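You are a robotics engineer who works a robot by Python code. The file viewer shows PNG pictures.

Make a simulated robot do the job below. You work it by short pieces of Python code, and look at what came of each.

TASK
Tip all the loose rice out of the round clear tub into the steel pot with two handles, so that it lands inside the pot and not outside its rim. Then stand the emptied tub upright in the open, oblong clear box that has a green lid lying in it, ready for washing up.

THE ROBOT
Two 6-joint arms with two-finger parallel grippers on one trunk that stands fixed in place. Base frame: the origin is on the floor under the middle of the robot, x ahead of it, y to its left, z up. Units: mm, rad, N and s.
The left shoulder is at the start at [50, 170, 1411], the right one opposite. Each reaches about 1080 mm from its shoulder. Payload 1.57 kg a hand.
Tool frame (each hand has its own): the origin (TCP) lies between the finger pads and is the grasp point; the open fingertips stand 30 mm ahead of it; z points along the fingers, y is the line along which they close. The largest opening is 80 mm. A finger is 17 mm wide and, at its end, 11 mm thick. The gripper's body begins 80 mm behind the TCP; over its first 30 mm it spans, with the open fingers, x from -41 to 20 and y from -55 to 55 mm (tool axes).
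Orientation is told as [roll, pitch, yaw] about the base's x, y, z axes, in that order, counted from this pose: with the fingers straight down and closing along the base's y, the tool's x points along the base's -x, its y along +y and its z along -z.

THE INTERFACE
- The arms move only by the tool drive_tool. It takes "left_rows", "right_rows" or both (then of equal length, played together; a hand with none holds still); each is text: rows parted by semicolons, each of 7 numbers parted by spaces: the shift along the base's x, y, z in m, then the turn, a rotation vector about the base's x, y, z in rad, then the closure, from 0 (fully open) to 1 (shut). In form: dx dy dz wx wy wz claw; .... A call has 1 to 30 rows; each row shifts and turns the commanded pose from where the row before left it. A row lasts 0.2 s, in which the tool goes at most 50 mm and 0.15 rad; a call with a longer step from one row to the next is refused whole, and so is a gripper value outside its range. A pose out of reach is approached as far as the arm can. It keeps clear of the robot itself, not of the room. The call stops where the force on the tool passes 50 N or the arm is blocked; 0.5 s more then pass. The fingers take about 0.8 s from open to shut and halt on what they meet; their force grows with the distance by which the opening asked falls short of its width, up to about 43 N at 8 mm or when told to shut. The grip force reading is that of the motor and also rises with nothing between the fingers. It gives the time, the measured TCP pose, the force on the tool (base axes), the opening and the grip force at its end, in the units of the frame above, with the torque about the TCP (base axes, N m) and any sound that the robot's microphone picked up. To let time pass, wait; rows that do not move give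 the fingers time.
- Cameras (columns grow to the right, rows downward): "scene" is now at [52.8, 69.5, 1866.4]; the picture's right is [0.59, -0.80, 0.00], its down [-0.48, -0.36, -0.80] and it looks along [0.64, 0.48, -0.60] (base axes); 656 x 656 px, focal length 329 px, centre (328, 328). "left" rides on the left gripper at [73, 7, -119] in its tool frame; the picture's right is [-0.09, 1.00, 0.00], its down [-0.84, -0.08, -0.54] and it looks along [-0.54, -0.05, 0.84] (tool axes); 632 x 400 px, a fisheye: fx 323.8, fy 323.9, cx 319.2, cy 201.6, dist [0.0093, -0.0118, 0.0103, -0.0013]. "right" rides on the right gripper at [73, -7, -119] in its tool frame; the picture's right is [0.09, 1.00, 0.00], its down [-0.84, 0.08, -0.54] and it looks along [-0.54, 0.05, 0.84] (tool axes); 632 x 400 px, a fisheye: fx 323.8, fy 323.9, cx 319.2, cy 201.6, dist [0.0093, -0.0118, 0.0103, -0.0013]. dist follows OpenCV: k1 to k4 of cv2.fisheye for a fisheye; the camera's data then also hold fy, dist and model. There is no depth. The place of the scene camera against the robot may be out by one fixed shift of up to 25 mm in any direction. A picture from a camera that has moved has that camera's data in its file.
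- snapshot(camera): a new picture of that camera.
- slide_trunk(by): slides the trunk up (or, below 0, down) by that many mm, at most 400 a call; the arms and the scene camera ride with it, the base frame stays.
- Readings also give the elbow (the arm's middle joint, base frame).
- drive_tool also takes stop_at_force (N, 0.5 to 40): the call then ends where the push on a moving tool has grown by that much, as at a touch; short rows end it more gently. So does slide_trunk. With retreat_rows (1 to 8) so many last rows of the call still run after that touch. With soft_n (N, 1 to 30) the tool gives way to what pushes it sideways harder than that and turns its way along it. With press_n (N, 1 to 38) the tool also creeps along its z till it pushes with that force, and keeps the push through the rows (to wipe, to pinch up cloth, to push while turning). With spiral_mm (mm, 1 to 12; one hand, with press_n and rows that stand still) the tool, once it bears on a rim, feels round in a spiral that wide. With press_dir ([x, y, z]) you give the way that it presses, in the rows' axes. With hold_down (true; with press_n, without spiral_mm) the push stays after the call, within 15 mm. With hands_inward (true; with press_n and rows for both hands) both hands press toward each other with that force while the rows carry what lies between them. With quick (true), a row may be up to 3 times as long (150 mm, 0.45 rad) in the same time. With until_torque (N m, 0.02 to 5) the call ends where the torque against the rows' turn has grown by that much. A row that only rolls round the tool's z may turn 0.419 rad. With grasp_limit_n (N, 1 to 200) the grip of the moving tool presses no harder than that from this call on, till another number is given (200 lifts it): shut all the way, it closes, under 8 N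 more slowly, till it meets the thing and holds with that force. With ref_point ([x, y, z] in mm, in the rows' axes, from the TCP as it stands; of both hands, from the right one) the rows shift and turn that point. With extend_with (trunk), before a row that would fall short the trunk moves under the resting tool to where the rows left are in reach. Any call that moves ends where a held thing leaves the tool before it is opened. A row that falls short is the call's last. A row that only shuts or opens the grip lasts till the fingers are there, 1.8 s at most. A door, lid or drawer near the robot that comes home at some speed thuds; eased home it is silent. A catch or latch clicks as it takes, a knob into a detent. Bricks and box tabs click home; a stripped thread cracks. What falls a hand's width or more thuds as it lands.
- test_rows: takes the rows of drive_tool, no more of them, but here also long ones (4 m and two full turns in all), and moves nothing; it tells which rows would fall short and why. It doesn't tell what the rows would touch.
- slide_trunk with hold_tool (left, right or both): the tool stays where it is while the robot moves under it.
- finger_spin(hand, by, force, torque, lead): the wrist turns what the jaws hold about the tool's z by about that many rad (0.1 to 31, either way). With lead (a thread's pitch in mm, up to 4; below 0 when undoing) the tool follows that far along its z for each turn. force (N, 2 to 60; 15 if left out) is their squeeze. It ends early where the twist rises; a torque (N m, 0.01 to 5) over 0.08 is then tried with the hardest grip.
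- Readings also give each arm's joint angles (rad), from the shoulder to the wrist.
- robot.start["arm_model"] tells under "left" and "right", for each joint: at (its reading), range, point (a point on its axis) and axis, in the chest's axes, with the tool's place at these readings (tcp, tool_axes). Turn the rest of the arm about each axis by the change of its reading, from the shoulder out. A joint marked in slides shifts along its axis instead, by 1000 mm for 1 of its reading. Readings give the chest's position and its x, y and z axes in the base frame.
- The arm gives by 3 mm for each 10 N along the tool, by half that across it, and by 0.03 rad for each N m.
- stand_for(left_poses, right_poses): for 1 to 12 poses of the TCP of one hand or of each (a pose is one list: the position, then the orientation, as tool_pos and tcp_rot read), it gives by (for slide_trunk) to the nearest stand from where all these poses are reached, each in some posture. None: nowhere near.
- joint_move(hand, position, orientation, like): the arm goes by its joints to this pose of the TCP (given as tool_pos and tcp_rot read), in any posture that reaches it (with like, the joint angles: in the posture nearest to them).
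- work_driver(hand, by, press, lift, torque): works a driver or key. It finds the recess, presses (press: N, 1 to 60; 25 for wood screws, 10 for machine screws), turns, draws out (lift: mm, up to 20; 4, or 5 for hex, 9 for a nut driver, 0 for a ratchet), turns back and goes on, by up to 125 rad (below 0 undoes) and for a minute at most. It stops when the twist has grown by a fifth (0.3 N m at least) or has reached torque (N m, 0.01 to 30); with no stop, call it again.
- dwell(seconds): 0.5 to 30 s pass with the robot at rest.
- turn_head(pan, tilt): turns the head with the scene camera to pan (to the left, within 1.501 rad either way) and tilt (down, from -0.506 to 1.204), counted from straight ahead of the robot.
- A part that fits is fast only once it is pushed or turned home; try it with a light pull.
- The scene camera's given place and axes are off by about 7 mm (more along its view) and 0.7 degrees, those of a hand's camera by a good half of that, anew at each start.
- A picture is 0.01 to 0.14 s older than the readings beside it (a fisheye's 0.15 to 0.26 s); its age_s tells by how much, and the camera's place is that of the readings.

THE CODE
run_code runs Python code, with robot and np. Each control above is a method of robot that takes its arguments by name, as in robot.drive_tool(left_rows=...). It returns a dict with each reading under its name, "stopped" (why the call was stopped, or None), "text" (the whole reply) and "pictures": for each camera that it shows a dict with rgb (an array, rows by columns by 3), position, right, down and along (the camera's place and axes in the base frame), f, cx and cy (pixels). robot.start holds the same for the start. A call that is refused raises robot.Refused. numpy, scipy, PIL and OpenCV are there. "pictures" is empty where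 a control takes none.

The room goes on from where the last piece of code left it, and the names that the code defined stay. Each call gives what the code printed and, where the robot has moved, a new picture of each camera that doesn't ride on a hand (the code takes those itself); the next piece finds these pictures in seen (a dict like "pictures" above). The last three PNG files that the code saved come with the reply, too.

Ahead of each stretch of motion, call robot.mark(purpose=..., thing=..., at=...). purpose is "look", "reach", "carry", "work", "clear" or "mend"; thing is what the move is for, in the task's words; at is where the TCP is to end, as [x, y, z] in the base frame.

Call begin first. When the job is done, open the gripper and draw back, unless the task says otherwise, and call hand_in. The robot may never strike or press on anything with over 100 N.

Request:
begin()

```text
The code runs in /workdir/runs/start0.
clock: 0.0
left_tool_pos: [206.6, 638.1, 1188.9]
left_tcp_rot: [0.001, 0.0, 0.001]
left_force: [0.3, -0.4, -0.1]
left_moment: [-0.02, 0.0, -0.02]
left_gripper_width: 79.9
left_grip_force: 0.1
left_joint angles: [1.25, 0.0, 0.045, 0.045, 0.0, -1.569, -1.25]
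left_elbow: [174.0, 538.2, 1412.2]
right_tool_pos: [685.3, 55.3, 1189.8]
right_tcp_rot: [-0.002, 0.001, 0.0]
right_force: [-0.5, -0.6, 0.6]
right_moment: [-0.04, 0.0, 0.01]
right_gripper_width: 79.9
right_grip_force: 0.1
right_joint angles: [-0.339, 0.0, 0.126, 0.148, 0.0, -1.571, 0.339]
right_elbow: [590.3, 22.9, 1411.6]
trunk travel left (down, up): [-916.0, 54.0]
chest position: [2.1, 2.7, 1410.1]
chest axes: [[1.0, 0.0, -0.0008], [0.0, 1.0, -0.001], [0.0008, 0.001, 1.0]]
head pan, tilt: [0.637, 0.642]
at 0 s; pictures: scene
```

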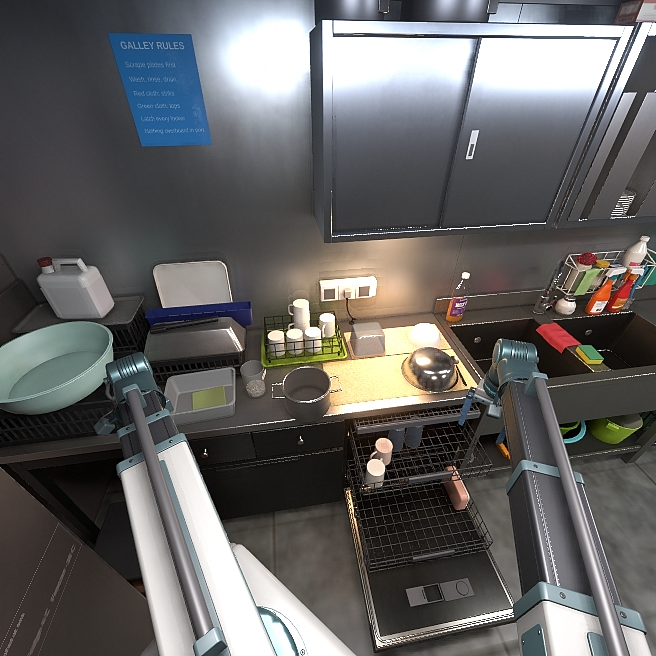

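```python
import numpy as np, cv2, json
from PIL import Image
print(robot.start.keys())
for k,v in robot.start.items():
    if k not in ('pictures',): print(k, v)
sc=robot.start['pictures']['scene']
print({k:v for k,v in sc.items() if k!='rgb'})
def crop(p,box,s,name):
    im=Image.fromarray(p['rgb']).crop(box); im=im.resize((im.width*s,im.height*s),Image.BICUBIC); im.save(name)
crop(sc,(150,320,370,450),5,'a.png')
L=robot.snapshot(camera='left'); R=robot.snapshot(camera='right')
print(L['text'])
l0=L['pictures']['left']; r0=R['pictures']['right']
print({k:v for k,v in l0.items() if k!='rgb'})
Image.fromarray(l0['rgb']).resize((1264,800)).save('l.png');Image.fromarray(r0['rgb']).resize((1264,800)).save('r.png')
```

```text
dict_keys(['stopped', 'text', 'clock', 'left_tool_pos', 'left_tcp_rot', 'left_force', 'left_moment', 'left_gripper_width', 'left_grip_force', 'left_joint angles', 'left_elbow', 'right_tool_pos', 'right_tcp_rot', 'right_force', 'right_moment', 'right_gripper_width', 'right_grip_force', 'right_joint angles', 'right_elbow', 'trunk travel left (down, up)', 'chest position', 'chest axes', 'head pan, tilt', 'pictures', 'arm_model'])
stopped None
text clock: 0.0
left_tool_pos: [206.6, 638.1, 1188.9]
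left_tcp_rot: [0.001, 0.0, 0.001]
left_force: [0.3, -0.4, -0.1]
left_moment: [-0.02, 0.0, -0.02]
left_gripper_width: 79.9
left_grip_force: 0.1
left_joint angles: [1.25, 0.0, 0.045, 0.045, 0.0, -1.569, -1.25]
left_elbow: [174.0, 538.2, 1412.2]
right_tool_pos: [685.3, 55.3, 1189.8]
right_tcp_rot: [-0.002, 0.001, 0.0]
right_force: [-0.5, -0.6, 0.6]
right_moment: [-0.04, 0.0, 0.01]
right_gripper_width: 79.9
right_grip_force: 0.1
right_joint angles: [-0.339, 0.0, 0.126, 0.148, 0.0, -1.571, 0.339]
right_elbow: [590.3, 22.9, 1411.6]
trunk travel left (down, up): [-916.0, 54.0]
chest position: [2.1, 2.7, 1410.1]
chest axes: [[1.0, 0.0, -0.0008], [0.0, 1.0, -0.001], [0.0008, 0.001, 1.0]]
head pan, tilt: [0.637, 0.642]
clock 0.0
left_tool_pos [206.6, 638.1, 1188.9]
left_tcp_rot [0.001, 0.0, 0.001]
left_force [0.3, -0.4, -0.1]
left_moment [-0.02, 0.0, -0.02]
left_gripper_width 79.9
left_grip_force 0.1
left_joint angles [1.25, 0.0, 0.045, 0.045, 0.0, -1.569, -1.25]
left_elbow [174.0, 538.2, 1412.2]
right_tool_pos [685.3, 55.3, 1189.8]
right_tcp_rot [-0.002, 0.001, 0.0]
right_force [-0.5, -0.6, 0.6]
right_moment [-0.04, 0.0, 0.01]
right_gripper_width 79.9
right_grip_force 0.1
right_joint angles [-0.339, 0.0, 0.126, 0.148, 0.0, -1.571, 0.339]
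right_elbow [590.3, 22.9, 1411.6]
trunk travel left (down, up) [-916.0, 54.0]
chest position [2.1, 2.7, 1410.1]
chest axes [[1.0, 0.0, -0.0008], [0.0, 1.0, -0.001], [0.0008, 0.001, 1.0]]
head pan, tilt [0.637, 0.642]
arm_model {'left': {'at': [1.24966, 0.00017, 0.04555, 0.04555, 0.0, -1.56818, -1.24966], 'range': [[-1.8675, 1.8675], [0.0, 0.0], [0.0, 0.24435], [0.0, 0.24435], [-2.86234, 2.86234], [-2.00713, 2.00713], [-3.00197, 3.00197]], 'point': [[48.9, 168.7, -109.1], [48.8, 168.5, 0.9], [151.6, 477.5, 1.3], [172.3, 539.7, 1.4], [172.3, 539.7, 1.4], [203.9, 634.6, 1.5], [204.0, 634.8, -63.5]], 'axis': [[-0.0008, -0.001, 1.0], [0.0, 0.0, 0.0], [0.3157, 0.9489, 0.0012], [0.3157, 0.9489, 0.0012], [-0.3157, -0.9489, -0.0012], [0.9489, -0.3157, 0.0005], [-0.0017, -0.0035, 1.0]], 'slides': [False, False, True, True, False, False, False], 'tcp': [204.3, 635.4, -218.5], 'tool_axes': [[-1.0, 0.0, -0.0017], [0.0, 1.0, 0.0035], [0.0017, 0.0035, -1.0]]}, 'right': {'at': [-0.33947, 0.00017, 0.12619, 0.14748, 0.0, -1.5708, 0.33947], 'range': [[-1.8675, 1.8675], [0.0, 0.0], [0.0, 0.24435], [0.0, 0.24435], [-2.86234, 2.86234], [-2.00713, 2.00713], [-3.00197, 3.00197]], 'point': [[48.9, -171.3, -109.4], [48.8, -171.5, 0.6], [431.8, -36.2, 1.0], [589.7, 19.5, 1.2], [589.7, 19.5, 1.2], [684.0, 52.8, 1.3], [684.1, 52.9, -63.7]], 'axis': [[0.0008, 0.001, -1.0], [0.0, 0.0, 0.0], [0.9429, 0.333, 0.0011], [0.9429, 0.333, 0.0011], [0.9429, 0.333, 0.0011], [0.333, -0.9429, -0.0007], [0.0008, 0.001, -1.0]], 'slides': [False, False, True, True, False, False, False], 'tcp': [684.2, 53.1, -218.7], 'tool_axes': [[-1.0, 0.0, -0.0008], [0.0, 1.0, 0.001], [0.0008, 0.001, -1.0]]}}
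{'position': array([  52.8,   69.5, 1866.4]), 'right': array([ 5.945e-01, -8.041e-01,  3.000e-04]), 'down': array([-0.4822, -0.3568, -0.8001]), 'along': array([ 0.6435,  0.4755, -0.5999]), 'f': 329.0, 'cx': 328.0, 'cy': 328.0, 'age_s': 0.046}
taken
{'position': array([ 132.1,  643.7, 1308.1]), 'right': array([ 9.100e-02,  9.959e-01, -3.000e-04]), 'down': array([ 0.8374, -0.0763,  0.5412]), 'along': array([ 0.5389, -0.0495, -0.8408]), 'f': 323.8, 'cx': 319.2, 'cy': 201.6, 'fy': 323.9, 'dist': array([ 0.0093, -0.0118,  0.0103, -0.0013]), 'model': 'fisheye', 'age_s': 0.182}
at 0 s; pictures: a.png, l.png, r.png
```

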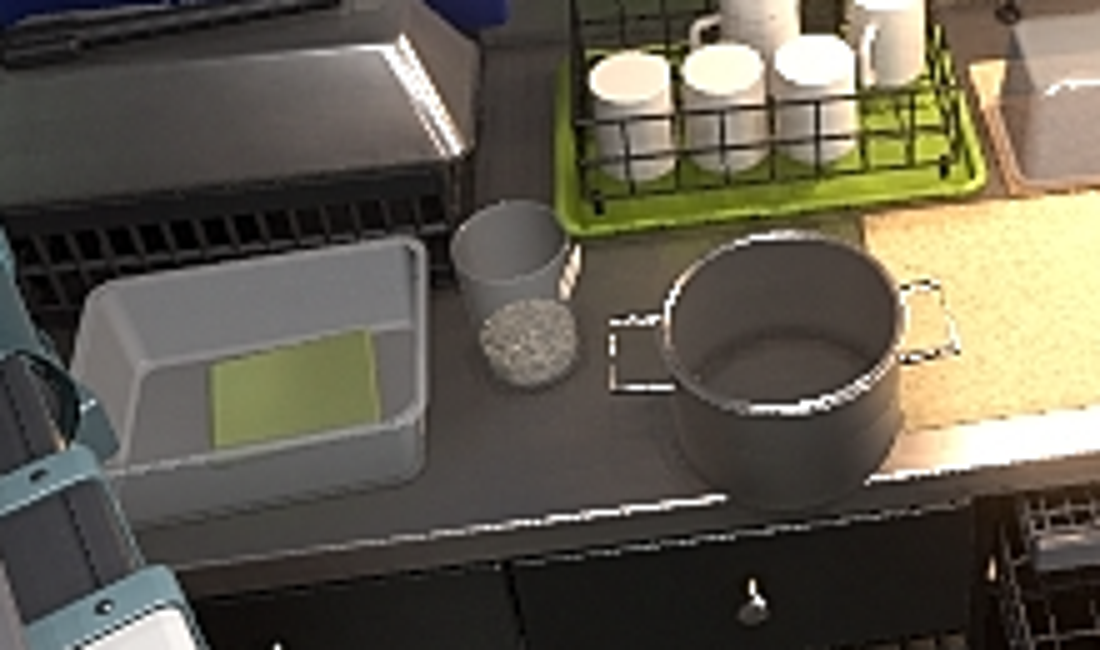

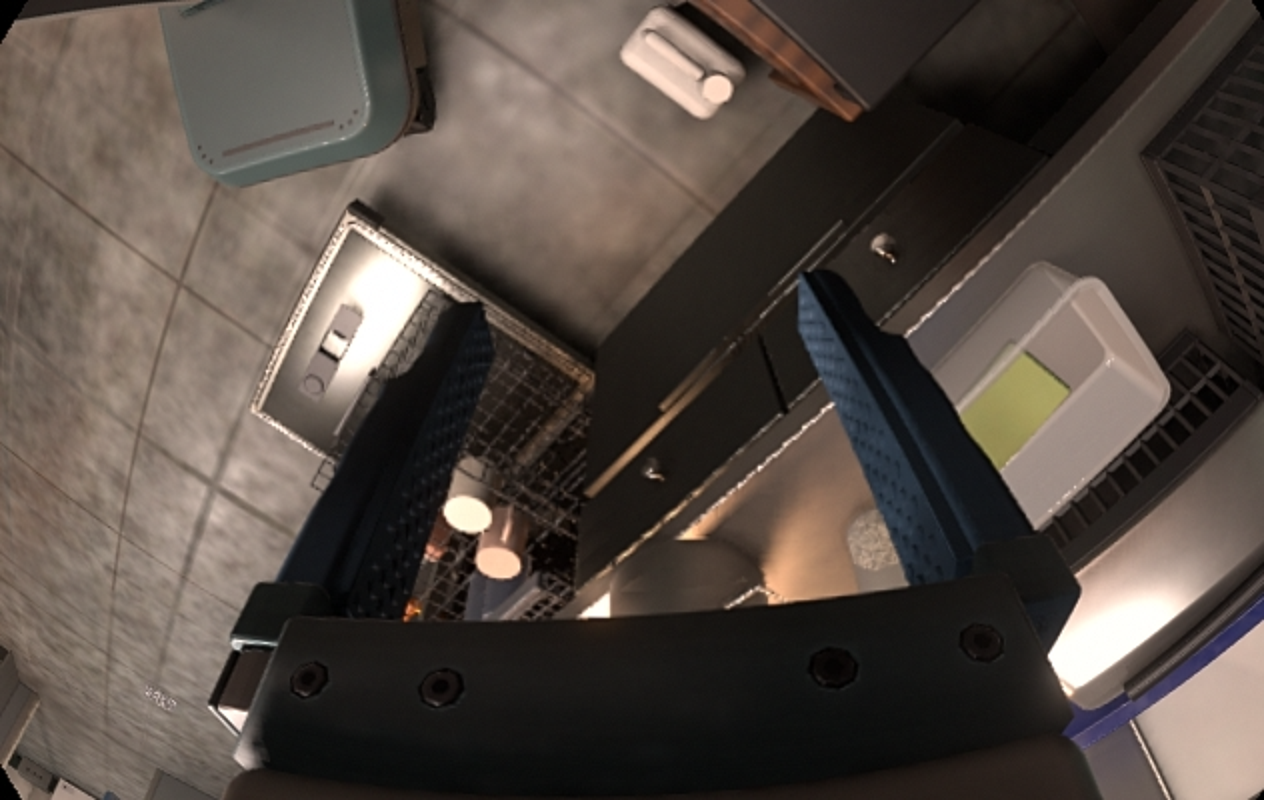

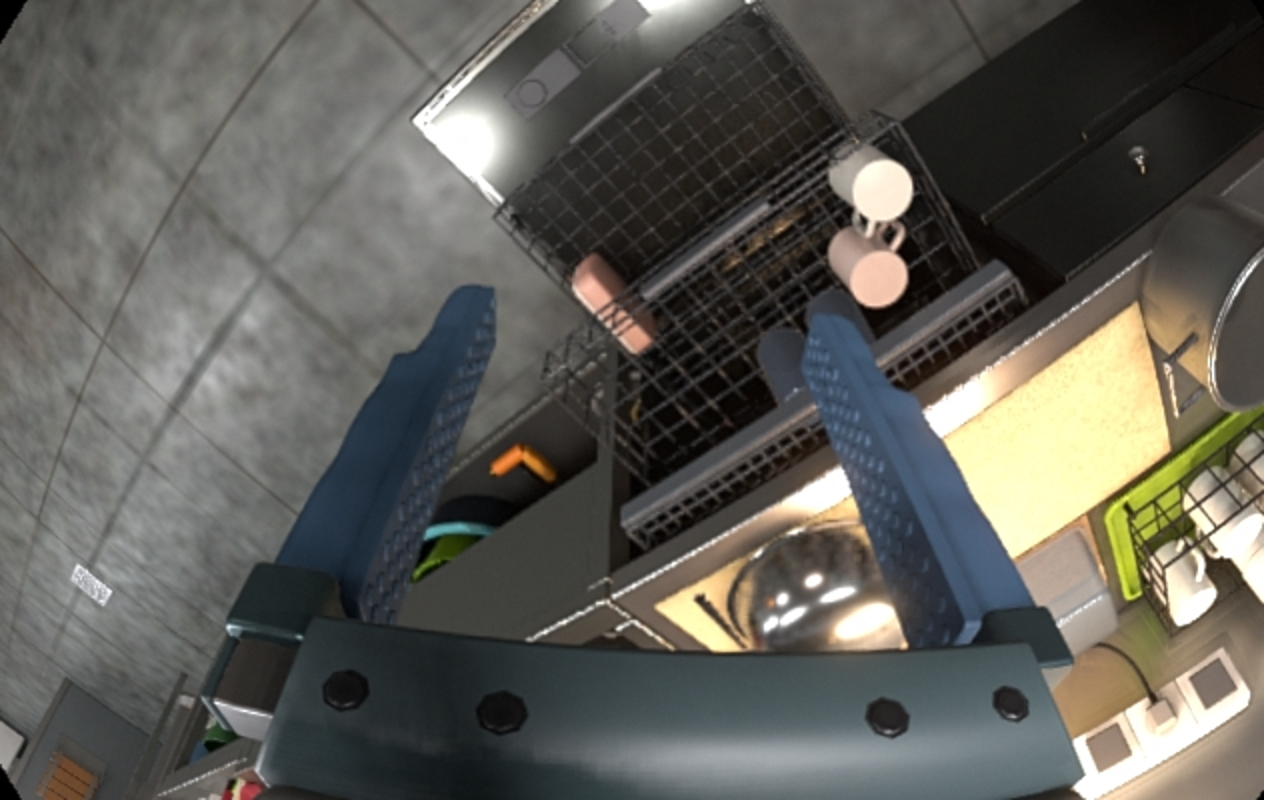

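```python
from scipy.spatial.transform import Rotation as Rot
from scipy.optimize import least_squares
def ray(p,u,v):
    if p.get('model')=='fisheye':
        x=(u-p['cx'])/p['f']; y=(v-p['cy'])/p['fy']; td=np.hypot(x,y); t=td; k=p['dist']
        for _ in range(20):
            t=td/(1+k[0]*t**2+k[1]*t**4+k[2]*t**6+k[3]*t**8)
        s=np.sin(t)/max(td,1e-9); d=np.array([x*s,y*s,np.cos(t)])
    else:
        d=np.array([(u-p['cx'])/p['f'],(v-p['cy'])/p['f'],1.])
    w=d[0]*np.array(p['right'])+d[1]*np.array(p['down'])+d[2]*np.array(p['along'])
    return np.array(p['position'],float), w/np.linalg.norm(w)
def proj(p,P):
    P=np.atleast_2d(P)-np.array(p['position'])
    x=P@np.array(p['right']);y=P@np.array(p['down']);z=P@np.array(p['along'])
    if p.get('model')=='fisheye':
        r=np.hypot(x,y); t=np.arctan2(r,z);k=p['dist']
        td=t*(1+k[0]*t**2+k[1]*t**4+k[2]*t**6+k[3]*t**8)
        return np.stack([p['cx']+p['f']*td*x/np.maximum(r,1e-9),p['cy']+p['fy']*td*y/np.maximum(r,1e-9)],1)
    return np.stack([p['cx']+p['f']*x/z,p['cy']+p['f']*y/z],1)
def onz(p,u,v,z):
    o,d=ray(p,u,v); return o+d*(z-o[2])/d[2]
def tri(*obs):
    A=np.zeros((3,3));b=np.zeros(3);rs=[ray(*o) for o in obs]
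    for o,d in rs:
        M=np.eye(3)-np.outer(d,d);A+=M;b+=M@o
    P=np.linalg.solve(A,b)
    return P.round(1),[round(float(np.linalg.norm(np.cross(P-o,d))),1) for o,d in rs]
def zoom(p,box,s,name,grid=10,pts=None,gain=1.0):
    a=p['rgb'].astype(float)
    a=np.clip(255*(a/255)**(1/gain),0,255).astype(np.uint8)
    a=a[box[1]:box[3],box[0]:box[2]]
    a=cv2.resize(a,None,fx=s,fy=s,interpolation=cv2.INTER_CUBIC)
    if grid:
        for u in range((box[0]//grid+1)*grid,box[2],grid):
            X=int((u-box[0]+.5)*s); cv2.line(a,(X,0),(X,8),(255,255,0),1); cv2.putText(a,str(u),(X-12,20),0,0.38,(255,255,0),1)
        for v in range((box[1]//grid+1)*grid,box[3],grid):
            Y=int((v-box[1]+.5)*s); cv2.line(a,(0,Y),(8,Y),(255,255,0),1); cv2.putText(a,str(v),(10,Y+4),0,0.38,(255,255,0),1)
    if pts is not None:
        for q in pts:
            for uv in proj(p,q):
                cv2.circle(a,(int((uv[0]-box[0]+.5)*s),int((uv[1]-box[1]+.5)*s)),1,(255,0,0),-1)
    Image.fromarray(a).save(name)
zoom(sc,(155,340,355,460),6,'a.png',gain=1.3)
zoom(l0,(290,100,610,330),4,'l.png',grid=20,gain=1.3)
zoom(r0,(480,50,632,260),5,'r.png',gain=1.3)
print(tri((sc,255.5,388.5),(l0,437,270.5)))
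```

```text
(array([615.5, 848.8, 862.3]), [8.6, 8.6])
at 0 s; pictures: a.png, l.png, r.png
```

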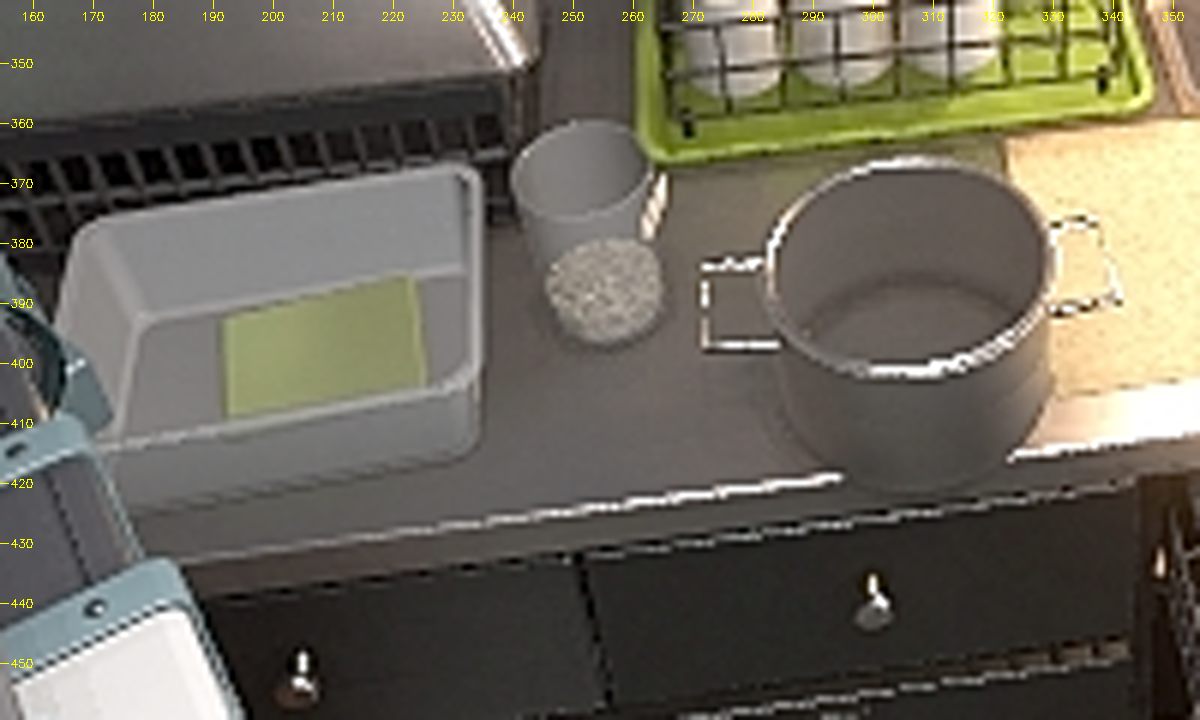

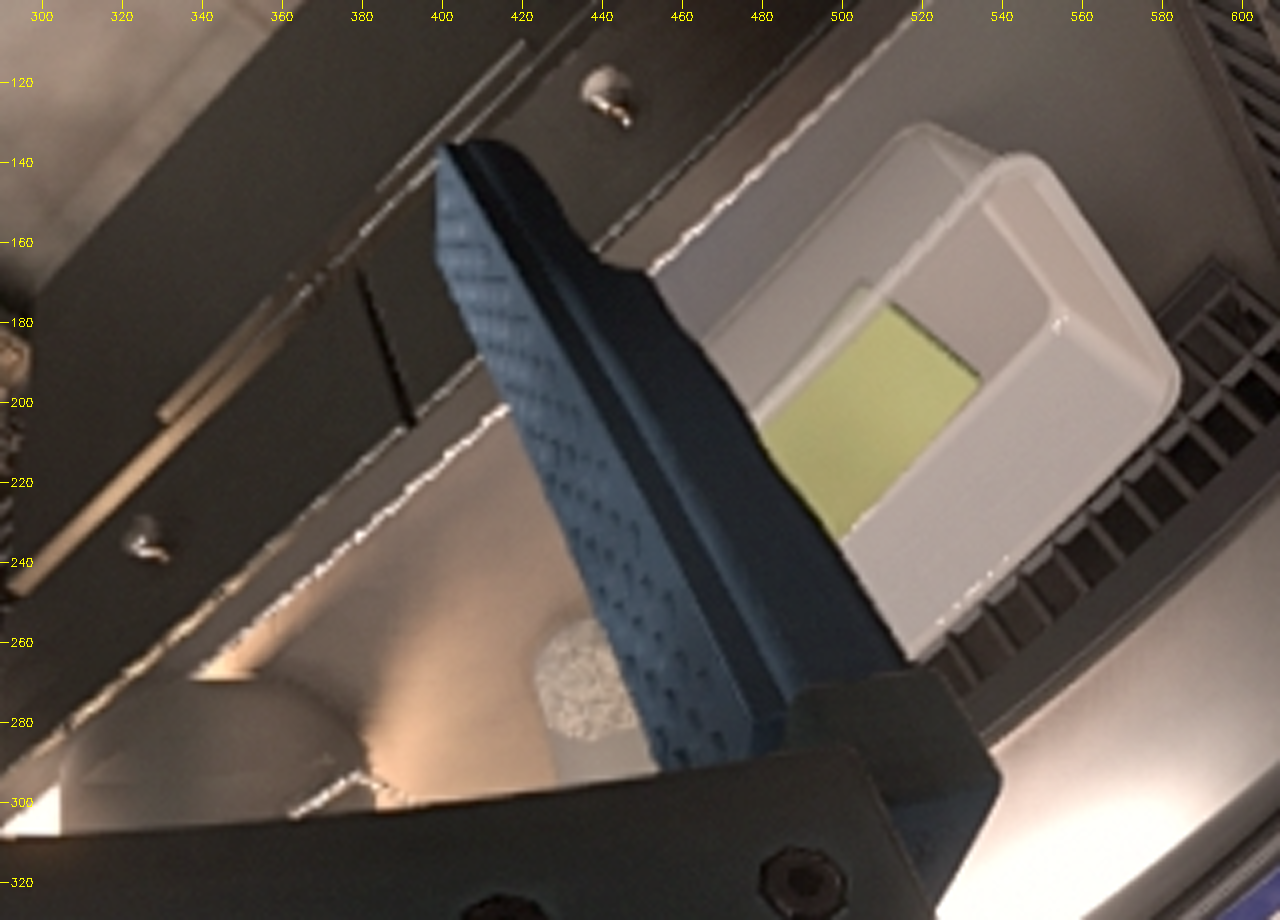

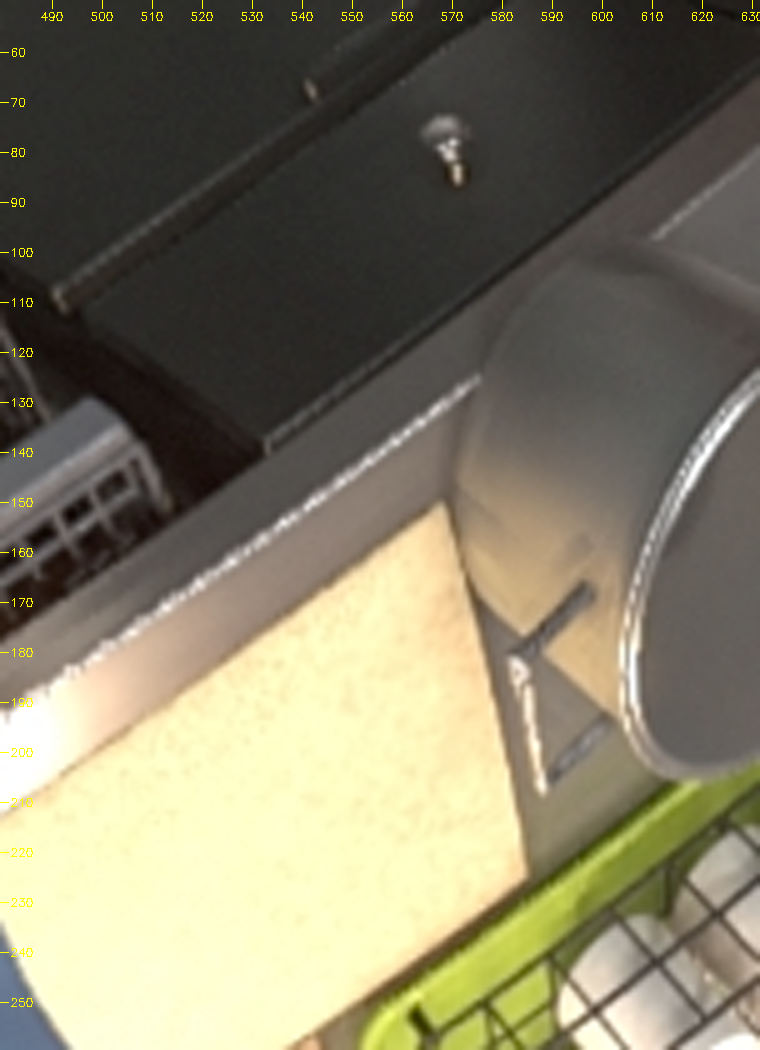

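```python
F={'knob2':[(sc,299.8,441.5),(l0,325.5,233.5),(r0,568.5,76)],
'knob1':[(sc,203.7,454.7),(l0,441,121.5)],
'gap':[(sc,250.7,432.5),(l0,392.5,206)],
'lidFL':[(sc,191.3,392.2),(l0,534.5,194.7)],
'lidNL':[(sc,192.5,412.5),(l0,505,170)],
'hLN':[(sc,272,397),(l0,379.5,293)],
'hRN':[(sc,341,389.5),(r0,582,181)],
'hRF':[(sc,337,376),(r0,588.5,208)],
'mat':[(sc,322,362.7),(r0,585,224.7)],
'wm':[(sc,375,466),(l0,233.5,256.3),(r0,441.3,94.7)],
'pm':[(sc,384,445),(l0,249,280.5),(r0,440.3,139.3)],
}
for k,o in F.items(): print(k,tri(*o), tri(*o[1:]) if len(o)>2 else '')
def adj(p,t,w):
    q=dict(p); Rm=Rot.from_rotvec(w).as_matrix()
    q['position']=np.array(p['position'])+t
    for k in('right','down','along'): q[k]=Rm@np.array(p[k])
    return q
names=list(F)
def res(x):
    cams={id(sc):adj(sc,x[0:3],x[3:6]),id(l0):adj(l0,x[6:9],x[9:12]),id(r0):adj(r0,x[12:15],x[15:18])}
    r=[x[0:3]/12,x[3:6]/0.008,x[6:9]/2.5,x[9:12]/0.005,x[12:15]/2.5,x[15:18]/0.005]
    for i,k in enumerate(names):
        for p,u,v in F[k]: r.append((proj(cams[id(p)],x[18+3*i:21+3*i])[0]-[u,v])/0.7)
    return np.concatenate(r)
x0=np.concatenate([np.zeros(18)]+[tri(*F[k])[0] for k in names])
s=least_squares(res,x0,x_scale='jac'); x=s.x
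print(x[:18].round(4),s.cost)
for i,k in enumerate(names): print(k,x[18+3*i:21+3*i].round(1))
print(s.fun.round(1))
S=adj(sc,x[0:3],x[3:6]);L0=adj(l0,x[6:9],x[9:12]);R0=adj(r0,x[12:15],x[15:18])
zoom(sc,(340,420,420,500),8,'a.png',gain=1.3)
```

```text
knob2 (array([617.1, 619.6, 699.4]), [10.2, 5.6, 5.2]) (array([617.5, 614.9, 696.1]), [0.7, 0.7])
knob1 (array([335.7, 855.8, 751.2]), [3.5, 3.5]) 
gap (array([487.7, 756. , 796.7]), [4.6, 4.6]) 
lidFL (array([ 449.4, 1040.4,  859.6]), [10.7, 10.7]) 
lidNL (array([387.6, 947.7, 866.5]), [8.4, 8.4]) 
hLN (array([582.5, 715.2, 933.1]), [7.5, 7.5]) 
hRN (array([787.9, 550.5, 905. ]), [4.1, 4.1]) 
hRF (array([840.4, 606.5, 905.6]), [2.1, 2.1]) 
mat (array([948.7, 768. , 805.9]), [4.5, 4.5]) 
wm (array([745.2, 339.6, 623.6]), [11.0, 7.4, 5.2]) (array([745.2, 334.7, 617.9]), [2.5, 2.5])
pm (array([852.9, 360.9, 621.3]), [8.2, 7.5, 2.0]) (array([852. , 358.1, 617.5]), [3.5, 3.5])
[ 4.8068e+00 -2.9748e+00 -8.3296e+00 -5.9000e-03  2.2000e-03 -1.4000e-03
 -3.4970e-01  2.4840e-01  1.2674e+00  5.0000e-04 -2.9000e-03  1.9000e-03
  1.4120e-01 -1.1930e-01 -9.0590e-01 -1.5000e-03 -0.0000e+00 -1.9000e-03] 5.854657107275308
knob2 [619.8 615.3 695.1]
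knob1 [353.3 876.4 696.8]
gap [502.9 760.4 770. ]
lidFL [ 464.1 1056.4  829.8]
lidNL [406.7 971.7 822.6]
hLN [593.3 714.3 918.9]
hRN [781.3 533.7 912.3]
hRF [832.8 587.9 914.2]
mat [937.2 744.3 816. ]
wm [747.8 334.8 618.9]
pm [855.  357.2 617.7]
[ 0.4 -0.2 -0.7 -0.7  0.3 -0.2 -0.1  0.1  0.5  0.1 -0.6  0.4  0.1 -0.
 -0.4 -0.3 -0.  -0.4  0.3  0.1 -0.3 -0.6  0.4  0.5  0.  -0.1 -0.  -0.1
  0.  -0.9 -0.3 -0.4  0.3  0.7  0.4  0.2  0.1  0.6  0.2  0.2 -0.  -0.
 -0.  -0.   0.  -0.1 -0.  -0.1  0.3 -1.1 -0.2 -0.6 -0.   0.   0.   0.
  0.2  1.2  0.2  0.4  0.3  0.2 -1.2 -0.1  0.   0.6 -0.7 -0.2]
at 0 s; pictures: a.png
```

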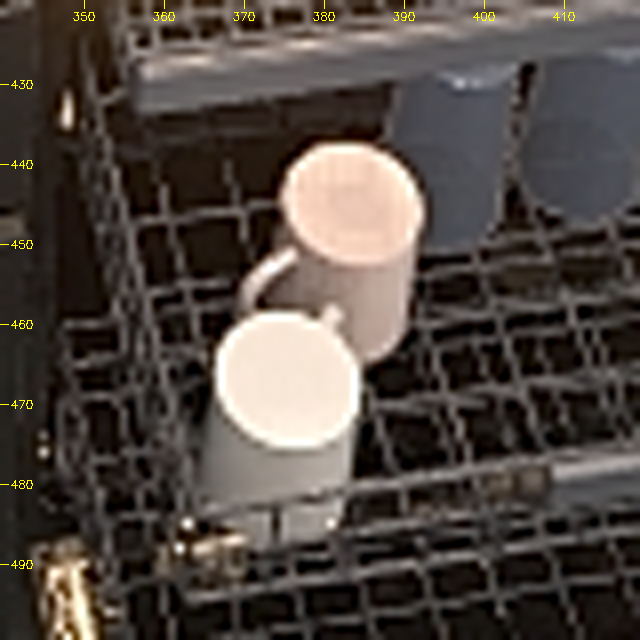

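```python
def circ(c,r,n=120):
    a=np.linspace(0,2*np.pi,n,endpoint=False); return np.stack([c[0]+r*np.cos(a),c[1]+r*np.sin(a),np.full(n,c[2])],1)
def fitcirc(obs,x0,z=None):
    def f(x):
        r=[]
        for p,pts in obs:
            uv=proj(p,circ([x[0],x[1],x[2] if z is None else z],x[3],1440))
            for q in pts: r.append(np.min(np.linalg.norm(uv-q,axis=1)))
        return np.array(r+[ (x[2]-x0[2])*1e-3])
    s=least_squares(f,x0,diff_step=1e-3); return s.x.round(1),s.fun.round(1)
print('pot',fitcirc([(S,[(282.5,386),(306,366),(330.3,384),(306,401.8),(290,372),(322,370),(320,398.5),(290,398)]),(R0,[(604.8,181),(612,149),(630,125),(620,204.5),(609,199)])],[710,640,930,85]))
for z in (900,910,920,930,940):
    print('tub rim',z,fitcirc([(S,[(239.8,370),(252,359.6),(263.7,367),(251,376.2),(243,362.8),(260,373.3)])],[610,850,z,45],z=z))
print('rice top',fitcirc([(S,[(245.5,387),(264.8,387),(255,379)]),(L0,[(423.3,270),(437,284.7),(427,280)])],[640,860,830,38]))
for z in (810,815,820):
    print('edge',onz(S,240,425.5,z),onz(S,290,419.8,z),onz(S,340,413.5,z),onz(L0,380,233.5,z),onz(L0,480,143,z),onz(R0,540,151,z))
print('box FL rim',tri((S,167.5,378),(L0,583,196)))
print('box FL floor',tri((S,178,392.5),(L0,554,180)))
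for z in (890,900,910): print(z,[onz(S,*q,z).round() for q in [(167,377),(234.5,366),(235,403.5),(170,414)]],[onz(L0,*q,z).round() for q in [(587,196),(546,135),(480,204),(515,265)]])
print('lid',[onz(S,*q,822).round() for q in [(191.3,392.2),(223.5,385.3),(225.7,406),(192.5,412.5)]])
print('floor',[onz(S,*q,815).round() for q in [(177.5,392.5),(232.5,384.2),(234,414),(180,424)]],[onz(L0,*q,815).round() for q in [(554,180),(521,128)]])
```

```text
pot (array([713.3, 647. , 934. ,  92. ]), array([0.2, 0.2, 0.4, 0.1, 0.4, 0.2, 0.2, 0.3, 0.5, 0.9, 0.3, 0.8, 0.3,
       0. ]))
tub rim 900 (array([668.7, 905.7, 900. ,  49.8]), array([0.2, 0. , 0.2, 0. , 0.3, 0.3, 0. ]))
tub rim 910 (array([662.3, 897. , 910. ,  49.3]), array([0.2, 0. , 0.2, 0. , 0.3, 0.3, 0. ]))
tub rim 920 (array([655.9, 888.2, 920. ,  48.7]), array([0.2, 0. , 0.2, 0. , 0.3, 0.3, 0. ]))
tub rim 930 (array([649.6, 879.5, 930. ,  48.2]), array([0.2, 0. , 0.2, 0. , 0.3, 0.3, 0. ]))
tub rim 940 (array([643.2, 870.7, 940. ,  47.7]), array([0.2, 0. , 0.2, 0. , 0.3, 0.3, 0. ]))
rice top (array([639.8, 867.3, 835.1,  42.5]), array([0.6, 0.6, 0.4, 0.9, 1. , 1. , 0. ]))
edge [481.92305766 788.30597144 810.        ] [614.23489653 653.73321983 810.        ] [753.61532024 516.04932043 810.        ] [540.23665492 729.3572648  810.        ] [354.99109073 913.89346125 810.        ] [776.84252387 495.91728916 810.        ]
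edge [479.89878409 784.86259241 815.        ] [611.57940659 650.93184324 815.        ] [750.29489205 513.90478853 815.        ] [536.14661651 728.50209436 815.        ] [352.75585452 911.19059128 815.        ] [775.20087961 491.44202485 815.        ]
edge [477.87451051 781.41921338 820.        ] [608.92391666 648.13046664 820.        ] [746.97446386 511.76025663 820.        ] [532.0565781  727.64692392 820.        ] [350.5206183  908.48772131 820.        ] [773.55923535 486.96676054 820.        ]
box FL rim (array([ 422.3, 1118.7,  909.5]), [2.1, 2.1])
box FL floor (array([ 430.6, 1098.1,  832.4]), [0.8, 0.8])
890 [array([ 432., 1150.,  890.]), array([638., 980., 890.]), array([505., 823., 890.]), array([333., 974., 890.])] [array([ 437., 1151.,  890.]), array([307., 998., 890.]), array([431., 890., 890.]), array([ 596., 1014.,  890.])]
900 [array([ 428., 1139.,  900.]), array([632., 971., 900.]), array([500., 815., 900.]), array([330., 965., 900.])] [array([ 429., 1139.,  900.]), array([303., 989., 900.]), array([424., 884., 900.]), array([ 585., 1005.,  900.])]
910 [array([ 424., 1128.,  910.]), array([626., 961., 910.]), array([495., 807., 910.]), array([327., 955., 910.])] [array([ 422., 1127.,  910.]), array([299., 981., 910.]), array([417., 878., 910.]), array([574., 996., 910.])]
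lid [array([ 468., 1067.,  822.]), array([573., 991., 822.]), array([506., 896., 822.]), array([408., 974., 822.])]
floor [array([ 436., 1118.,  815.]), array([603., 971., 815.]), array([502., 844., 815.]), array([349., 972., 815.])] [array([ 441., 1113.,  815.]), array([325., 996., 815.])]
at 0 s; pictures: none, as the robot has not moved
```

```python
for rows in ["0 0 -0.03 0 0 0 0","0 0 -0.1 0 0 0 0","0 0 -0.25 0 0 0 0","0.4 0.2 -0.15 0 0 0 0","0.45 0.0 -0.1 0 0 0 0; 0 0 0 0.7 0.7 0 0; 0 0 0 0.7 0.7 0 0","0.45 0.0 -0.1 0 0 0 0; 0 0 0 0.6 -0.8 0 0; 0 0 0 0.6 -0.8 0 0"]:
    try:
        r=robot.test_rows(left_rows=rows); print(rows,'->',r['text'],'\n')
    except Exception as e: print(rows,'ERR',e)
print(robot.stand_for(left_poses=[[610,832,930,0,0,0]])['text'])
print(robot.stand_for(left_poses=[[610,832,930,0,0,0],[610,832,1050,0,0,0]])['text'])
import inspect
print([m for m in dir(robot) if not m.startswith('_')])
```

```text
0 0 -0.03 0 0 0 0 -> left hand would fall short: row 1 (row 1: the arm can't take that pose from this posture; short by 30.0 mm and 0.0 rad; no clear posture reaches the last pose from here; with extend_with the robot looks for a place from which the rows are in reach) 

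0 0 -0.1 0 0 0 0 -> left hand would fall short: row 1 (row 1: the arm can't take that pose from this posture; short by 100.0 mm and 0.0 rad; the last pose is in reach with the trunk moved by -100.0 mm; with extend_with the robot looks for a place from which the rows are in reach) 

0 0 -0.25 0 0 0 0 -> left hand would fall short: row 1 (row 1: the arm can't take that pose from this posture; short by 250.0 mm and 0.0 rad; the last pose is in reach with the trunk moved by -250.0 mm; with extend_with the robot looks for a place from which the rows are in reach) 

0.4 0.2 -0.15 0 0 0 0 -> left hand would fall short: row 1 (row 1: the arm can't take that pose from this posture; short by 468.0 mm and 0.0 rad; no clear posture reaches the last pose from here; with extend_with the robot looks for a place from which the rows are in reach) 

0.45 0.0 -0.1 0 0 0 0; 0 0 0 0.7 0.7 0 0; 0 0 0 0.7 0.7 0 0 -> left hand would fall short: row 1, 2, 3 (row 1: the arm can't take that pose from this posture; short by 450.0 mm and 0.0 rad; no clear posture reaches the last pose from here; with extend_with the robot looks for a place from which the rows are in reach) 

0.45 0.0 -0.1 0 0 0 0; 0 0 0 0.6 -0.8 0 0; 0 0 0 0.6 -0.8 0 0 -> left hand would fall short: row 1, 2, 3 (row 1: the arm can't take that pose from this posture; short by 450.0 mm and 0.0 rad; no clear posture reaches the last pose from here; with extend_with the robot looks for a place from which the rows are in reach) 

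by: None
by: None
['Refused', 'start']
at 0 s; pictures: scene
```

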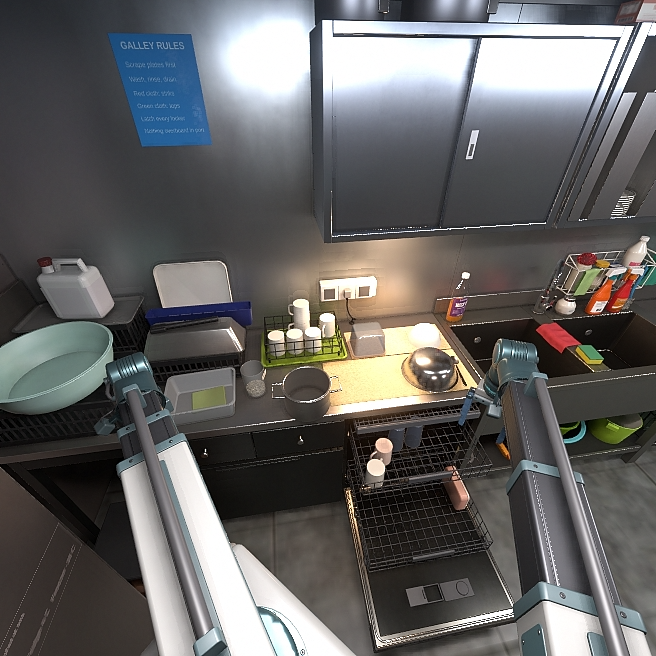

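```python
sh=np.array([51.0,171.3])
p0=np.array(robot.start['left_tool_pos'])
def T(rows,**k):
    try:
        r=robot.test_rows(left_rows=rows,**k); return r['text']
    except Exception as e: return 'ERR '+str(e)
for d in (700,800,850,870,885,900):
    t=sh+d*np.array([np.cos(.87),np.sin(.87)])-p0[:2]
    print(d,T(f"{t[0]/1000} {t[1]/1000} 0 0 0 0 0"))
for dz in (2,5,10,20,50,150,200,300):
    print(dz,T(f"0 0 {-dz/1000} 0 0 0 0"))
for z in (938.9,988.9,1088.9,1188.9,930,950):
    print(z,robot.stand_for(left_poses=[[610,832,z,0,0,0]])['text'],robot.stand_for(left_poses=[[510,732,z,0,0,0]])['text'])
```

```text
700 every row is in reach
800 every row is in reach
850 every row is in reach
870 every row is in reach
885 left hand would fall short: row 1 (row 1: joint 2, 3 at its end (1 is at the shoulder); short by 12.0 mm and 0.0 rad; no clear posture reaches the last pose from here; with extend_with the robot looks for a place from which the rows are in reach)
900 left hand would fall short: row 1 (row 1: joint 2, 3 at its end (1 is at the shoulder); short by 28.0 mm and 0.0 rad; no clear posture reaches the last pose from here; with extend_with the robot looks for a place from which the rows are in reach)
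2 every row is in reach
5 left hand would fall short: row 1 (row 1: the arm can't take that pose from this posture; short by 5.0 mm and 0.0 rad; no clear posture reaches the last pose from here; with extend_with the robot looks for a place from which the rows are in reach)
10 left hand would fall short: row 1 (row 1: the arm can't take that pose from this posture; short by 10.0 mm and 0.0 rad; no clear posture reaches the last pose from here; with extend_with the robot looks for a place from which the rows are in reach)
20 left hand would fall short: row 1 (row 1: the arm can't take that pose from this posture; short by 20.0 mm and 0.0 rad; no clear posture reaches the last pose from here; with extend_with the robot looks for a place from which the rows are in reach)
50 left hand would fall short: row 1 (row 1: the arm can't take that pose from this posture; short by 50.0 mm and 0.0 rad; the last pose is in reach with the trunk moved by -50.0 mm; with extend_with the robot looks for a place from which the rows are in reach)
150 left hand would fall short: row 1 (row 1: the arm can't take that pose from this posture; short by 150.0 mm and 0.0 rad; the last pose is in reach with the trunk moved by -150.0 mm; with extend_with the robot looks for a place from which the rows are in reach)
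200 left hand would fall short: row 1 (row 1: the arm can't take that pose from this posture; short by 200.0 mm and 0.0 rad; the last pose is in reach with the trunk moved by -200.0 mm; with extend_with the robot looks for a place from which the rows are in reach)
300 left hand would fall short: row 1 (row 1: the arm can't take that pose from this posture; short by 300.0 mm and 0.0 rad; the last pose is in reach with the trunk moved by -300.0 mm; with extend_with the robot looks for a place from which the rows are in reach)
938.9 by: None by: None
988.9 by: None by: None
1088.9 by: None by: None
1188.9 by: None by: None
930 by: None by: None
950 by: None by: None
at 0 s; pictures: scene
```

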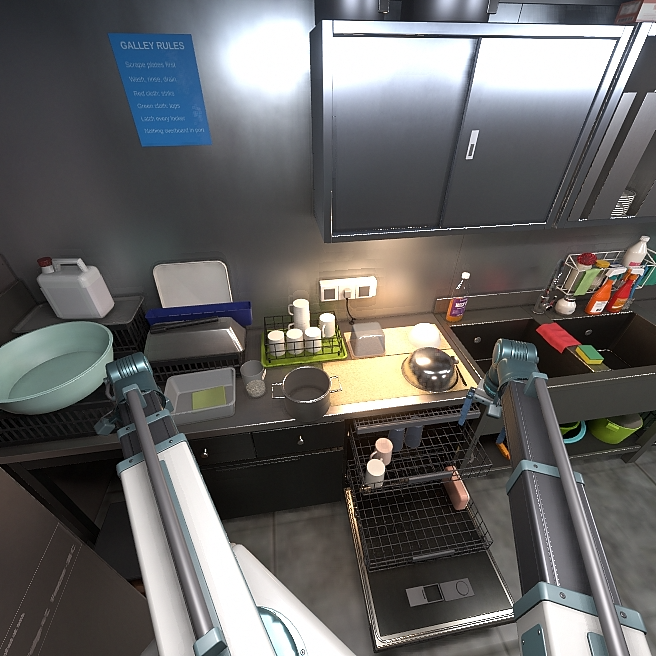

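```python
th=1.25
rr=np.array([np.cos(th),np.sin(th),0]); tt=np.array([-np.sin(th),np.cos(th),0])
for Lw in (205,212,216,218,220,224,226,228,230,235):
    a=1.3
    d=rr*Lw*np.sin(a)+np.array([0,0,Lw*(1-np.cos(a))]); w=-tt*a
    print(Lw,T(" ".join(f"{v:.5f}" for v in [*(d/1000),*w,0]))[:150])
zoom(sc,(0,400,260,656),4,'a.png',grid=20,gain=1.6)
zoom(l0,(280,0,632,160),3,'l.png',grid=20,gain=1.6)
```

```text
205 left hand would fall short: row 1 (row 1: the arm can't take that pose from this posture; short by 247.0 mm and 1.292 rad; no clear posture reaches th
212 left hand would fall short: row 1 (row 1: the arm can't take that pose from this posture; short by 255.0 mm and 1.292 rad; no clear posture reaches th
216 left hand would fall short: row 1 (row 1: the arm can't take that pose from this posture; short by 260.0 mm and 1.292 rad; no clear posture reaches th
218 left hand would fall short: row 1 (row 1: the arm can't take that pose from this posture; short by 262.0 mm and 1.292 rad; another posture of the arm 
220 left hand would fall short: row 1 (row 1: the arm can't take that pose from this posture; short by 265.0 mm and 1.292 rad; another posture of the arm 
224 left hand would fall short: row 1 (row 1: the arm can't take that pose from this posture; short by 270.0 mm and 1.292 rad; no clear posture reaches th
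226 left hand would fall short: row 1 (row 1: the arm can't take that pose from this posture; short by 273.0 mm and 1.292 rad; no clear posture reaches th
228 left hand would fall short: row 1 (row 1: the arm can't take that pose from this posture; short by 275.0 mm and 1.292 rad; no clear posture reaches th
230 left hand would fall short: row 1 (row 1: the arm can't take that pose from this posture; short by 278.0 mm and 1.292 rad; no clear posture reaches th
235 left hand would fall short: row 1 (row 1: the arm can't take that pose from this posture; short by 284.0 mm and 1.292 rad; no clear posture reaches th
at 0 s; pictures: scene, a.png, l.png
```

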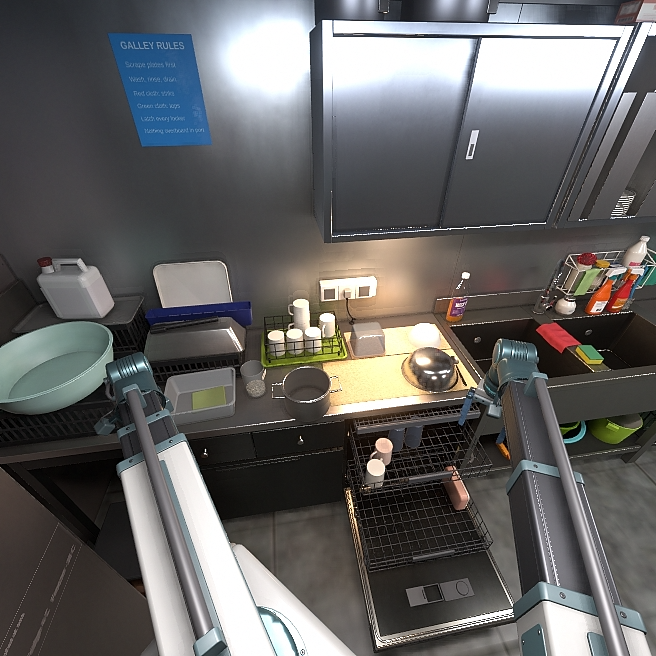

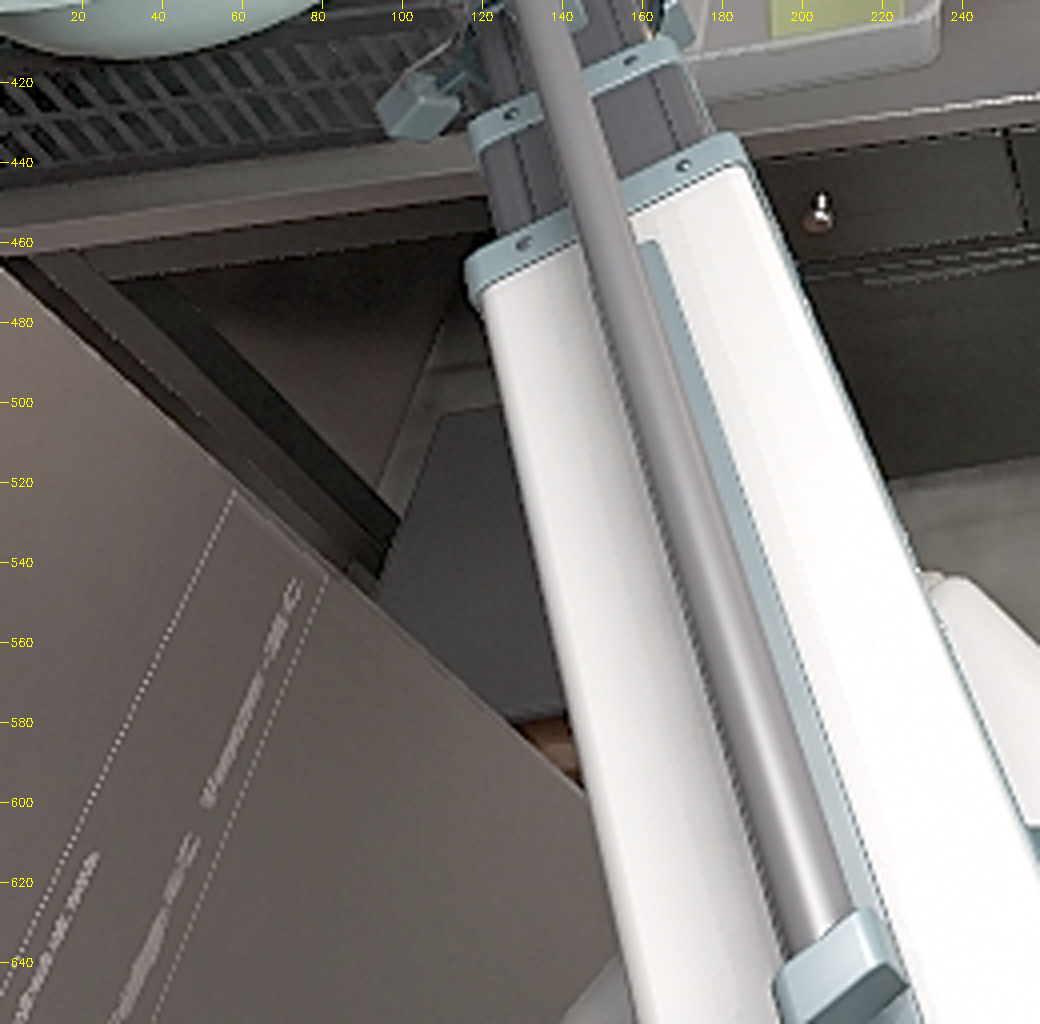

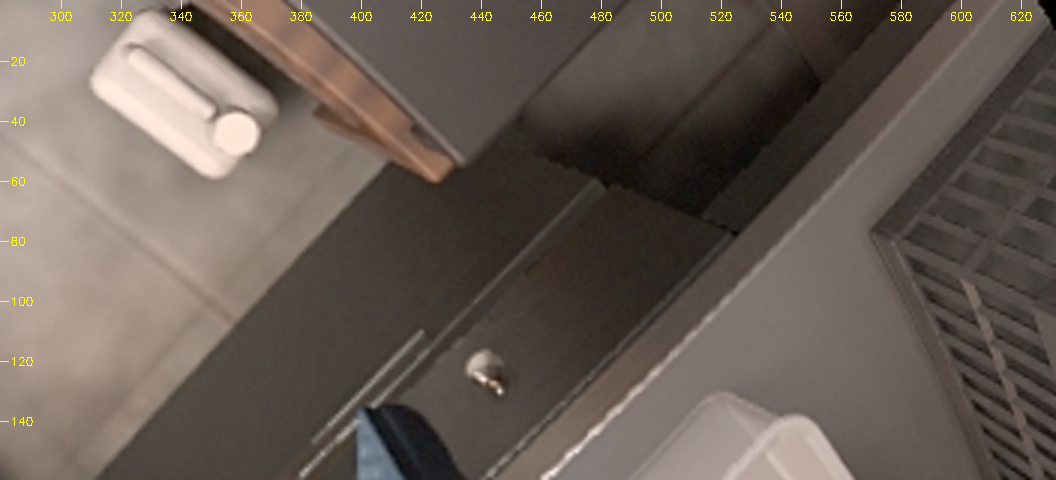

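```python
R_ref=np.diag([-1.,1.,-1.])
def Rfrom(rpy): return Rot.from_euler('xyz',rpy).as_matrix()@R_ref
def rpyfrom(Rm): return Rot.from_matrix(Rm@R_ref.T).as_euler('xyz')
def mkrows(poses,claws):
    out=[]
    for (pa,Ra),(pb,Rb),c in zip(poses[:-1],poses[1:],claws):
        w=Rot.from_matrix(Rb@Ra.T).as_rotvec()
        out.append(" ".join(f"{v:.5f}" for v in [*((pb-pa)/1000),*w,c]))
    return "; ".join(out)
def steps(poses):
    return np.array([[np.linalg.norm(b[0]-a[0]),np.linalg.norm(Rot.from_matrix(b[1]@a[1].T).as_rotvec())] for a,b in zip(poses[:-1],poses[1:])])
Rs=Rfrom(robot.start['left_tcp_rot'])
for Lw in (214,216,217,218,219,220,221,222,223,225):
    W=p0-Lw*Rs[:,2]
    ps=[]
    for a in np.linspace(0,1.9,20):
        Rm=Rot.from_rotvec(-rr*a).as_matrix()@Rs
        ps.append((W+Lw*Rm[:,2],Rm))
    print(Lw,T(mkrows(ps,[0]*19))[:220])
```

```text
214 left hand would fall short: row 12 (row 12: the arm can't take that pose from this posture; short by 9.0 mm and 0.052 rad; no clear posture reaches the last pose from here; with extend_with the robot looks for a place fr
216 left hand would fall short: row 17 (row 17: the arm can't take that pose from this posture; short by 19.0 mm and 0.105 rad; no clear posture reaches the last pose from here; with extend_with the robot looks for a place f
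217 left hand would fall short: row 19 (row 19: the arm can't take that pose from this posture; short by 9.0 mm and 0.052 rad; no clear posture reaches the last pose from here; with extend_with the robot looks for a place fr
218 every row is in reach
219 every row is in reach
220 every row is in reach
221 every row is in reach
222 every row is in reach
223 left hand would fall short: row 18 (row 18: the arm can't take that pose from this posture; short by 14.0 mm and 0.052 rad; no clear posture reaches the last pose from here; with extend_with the robot looks for a place f
225 left hand would fall short: row 14 (row 14: the arm can't take that pose from this posture; short by 25.0 mm and 0.087 rad; no clear posture reaches the last pose from here; with extend_with the robot looks for a place f
at 0 s; pictures: scene
```

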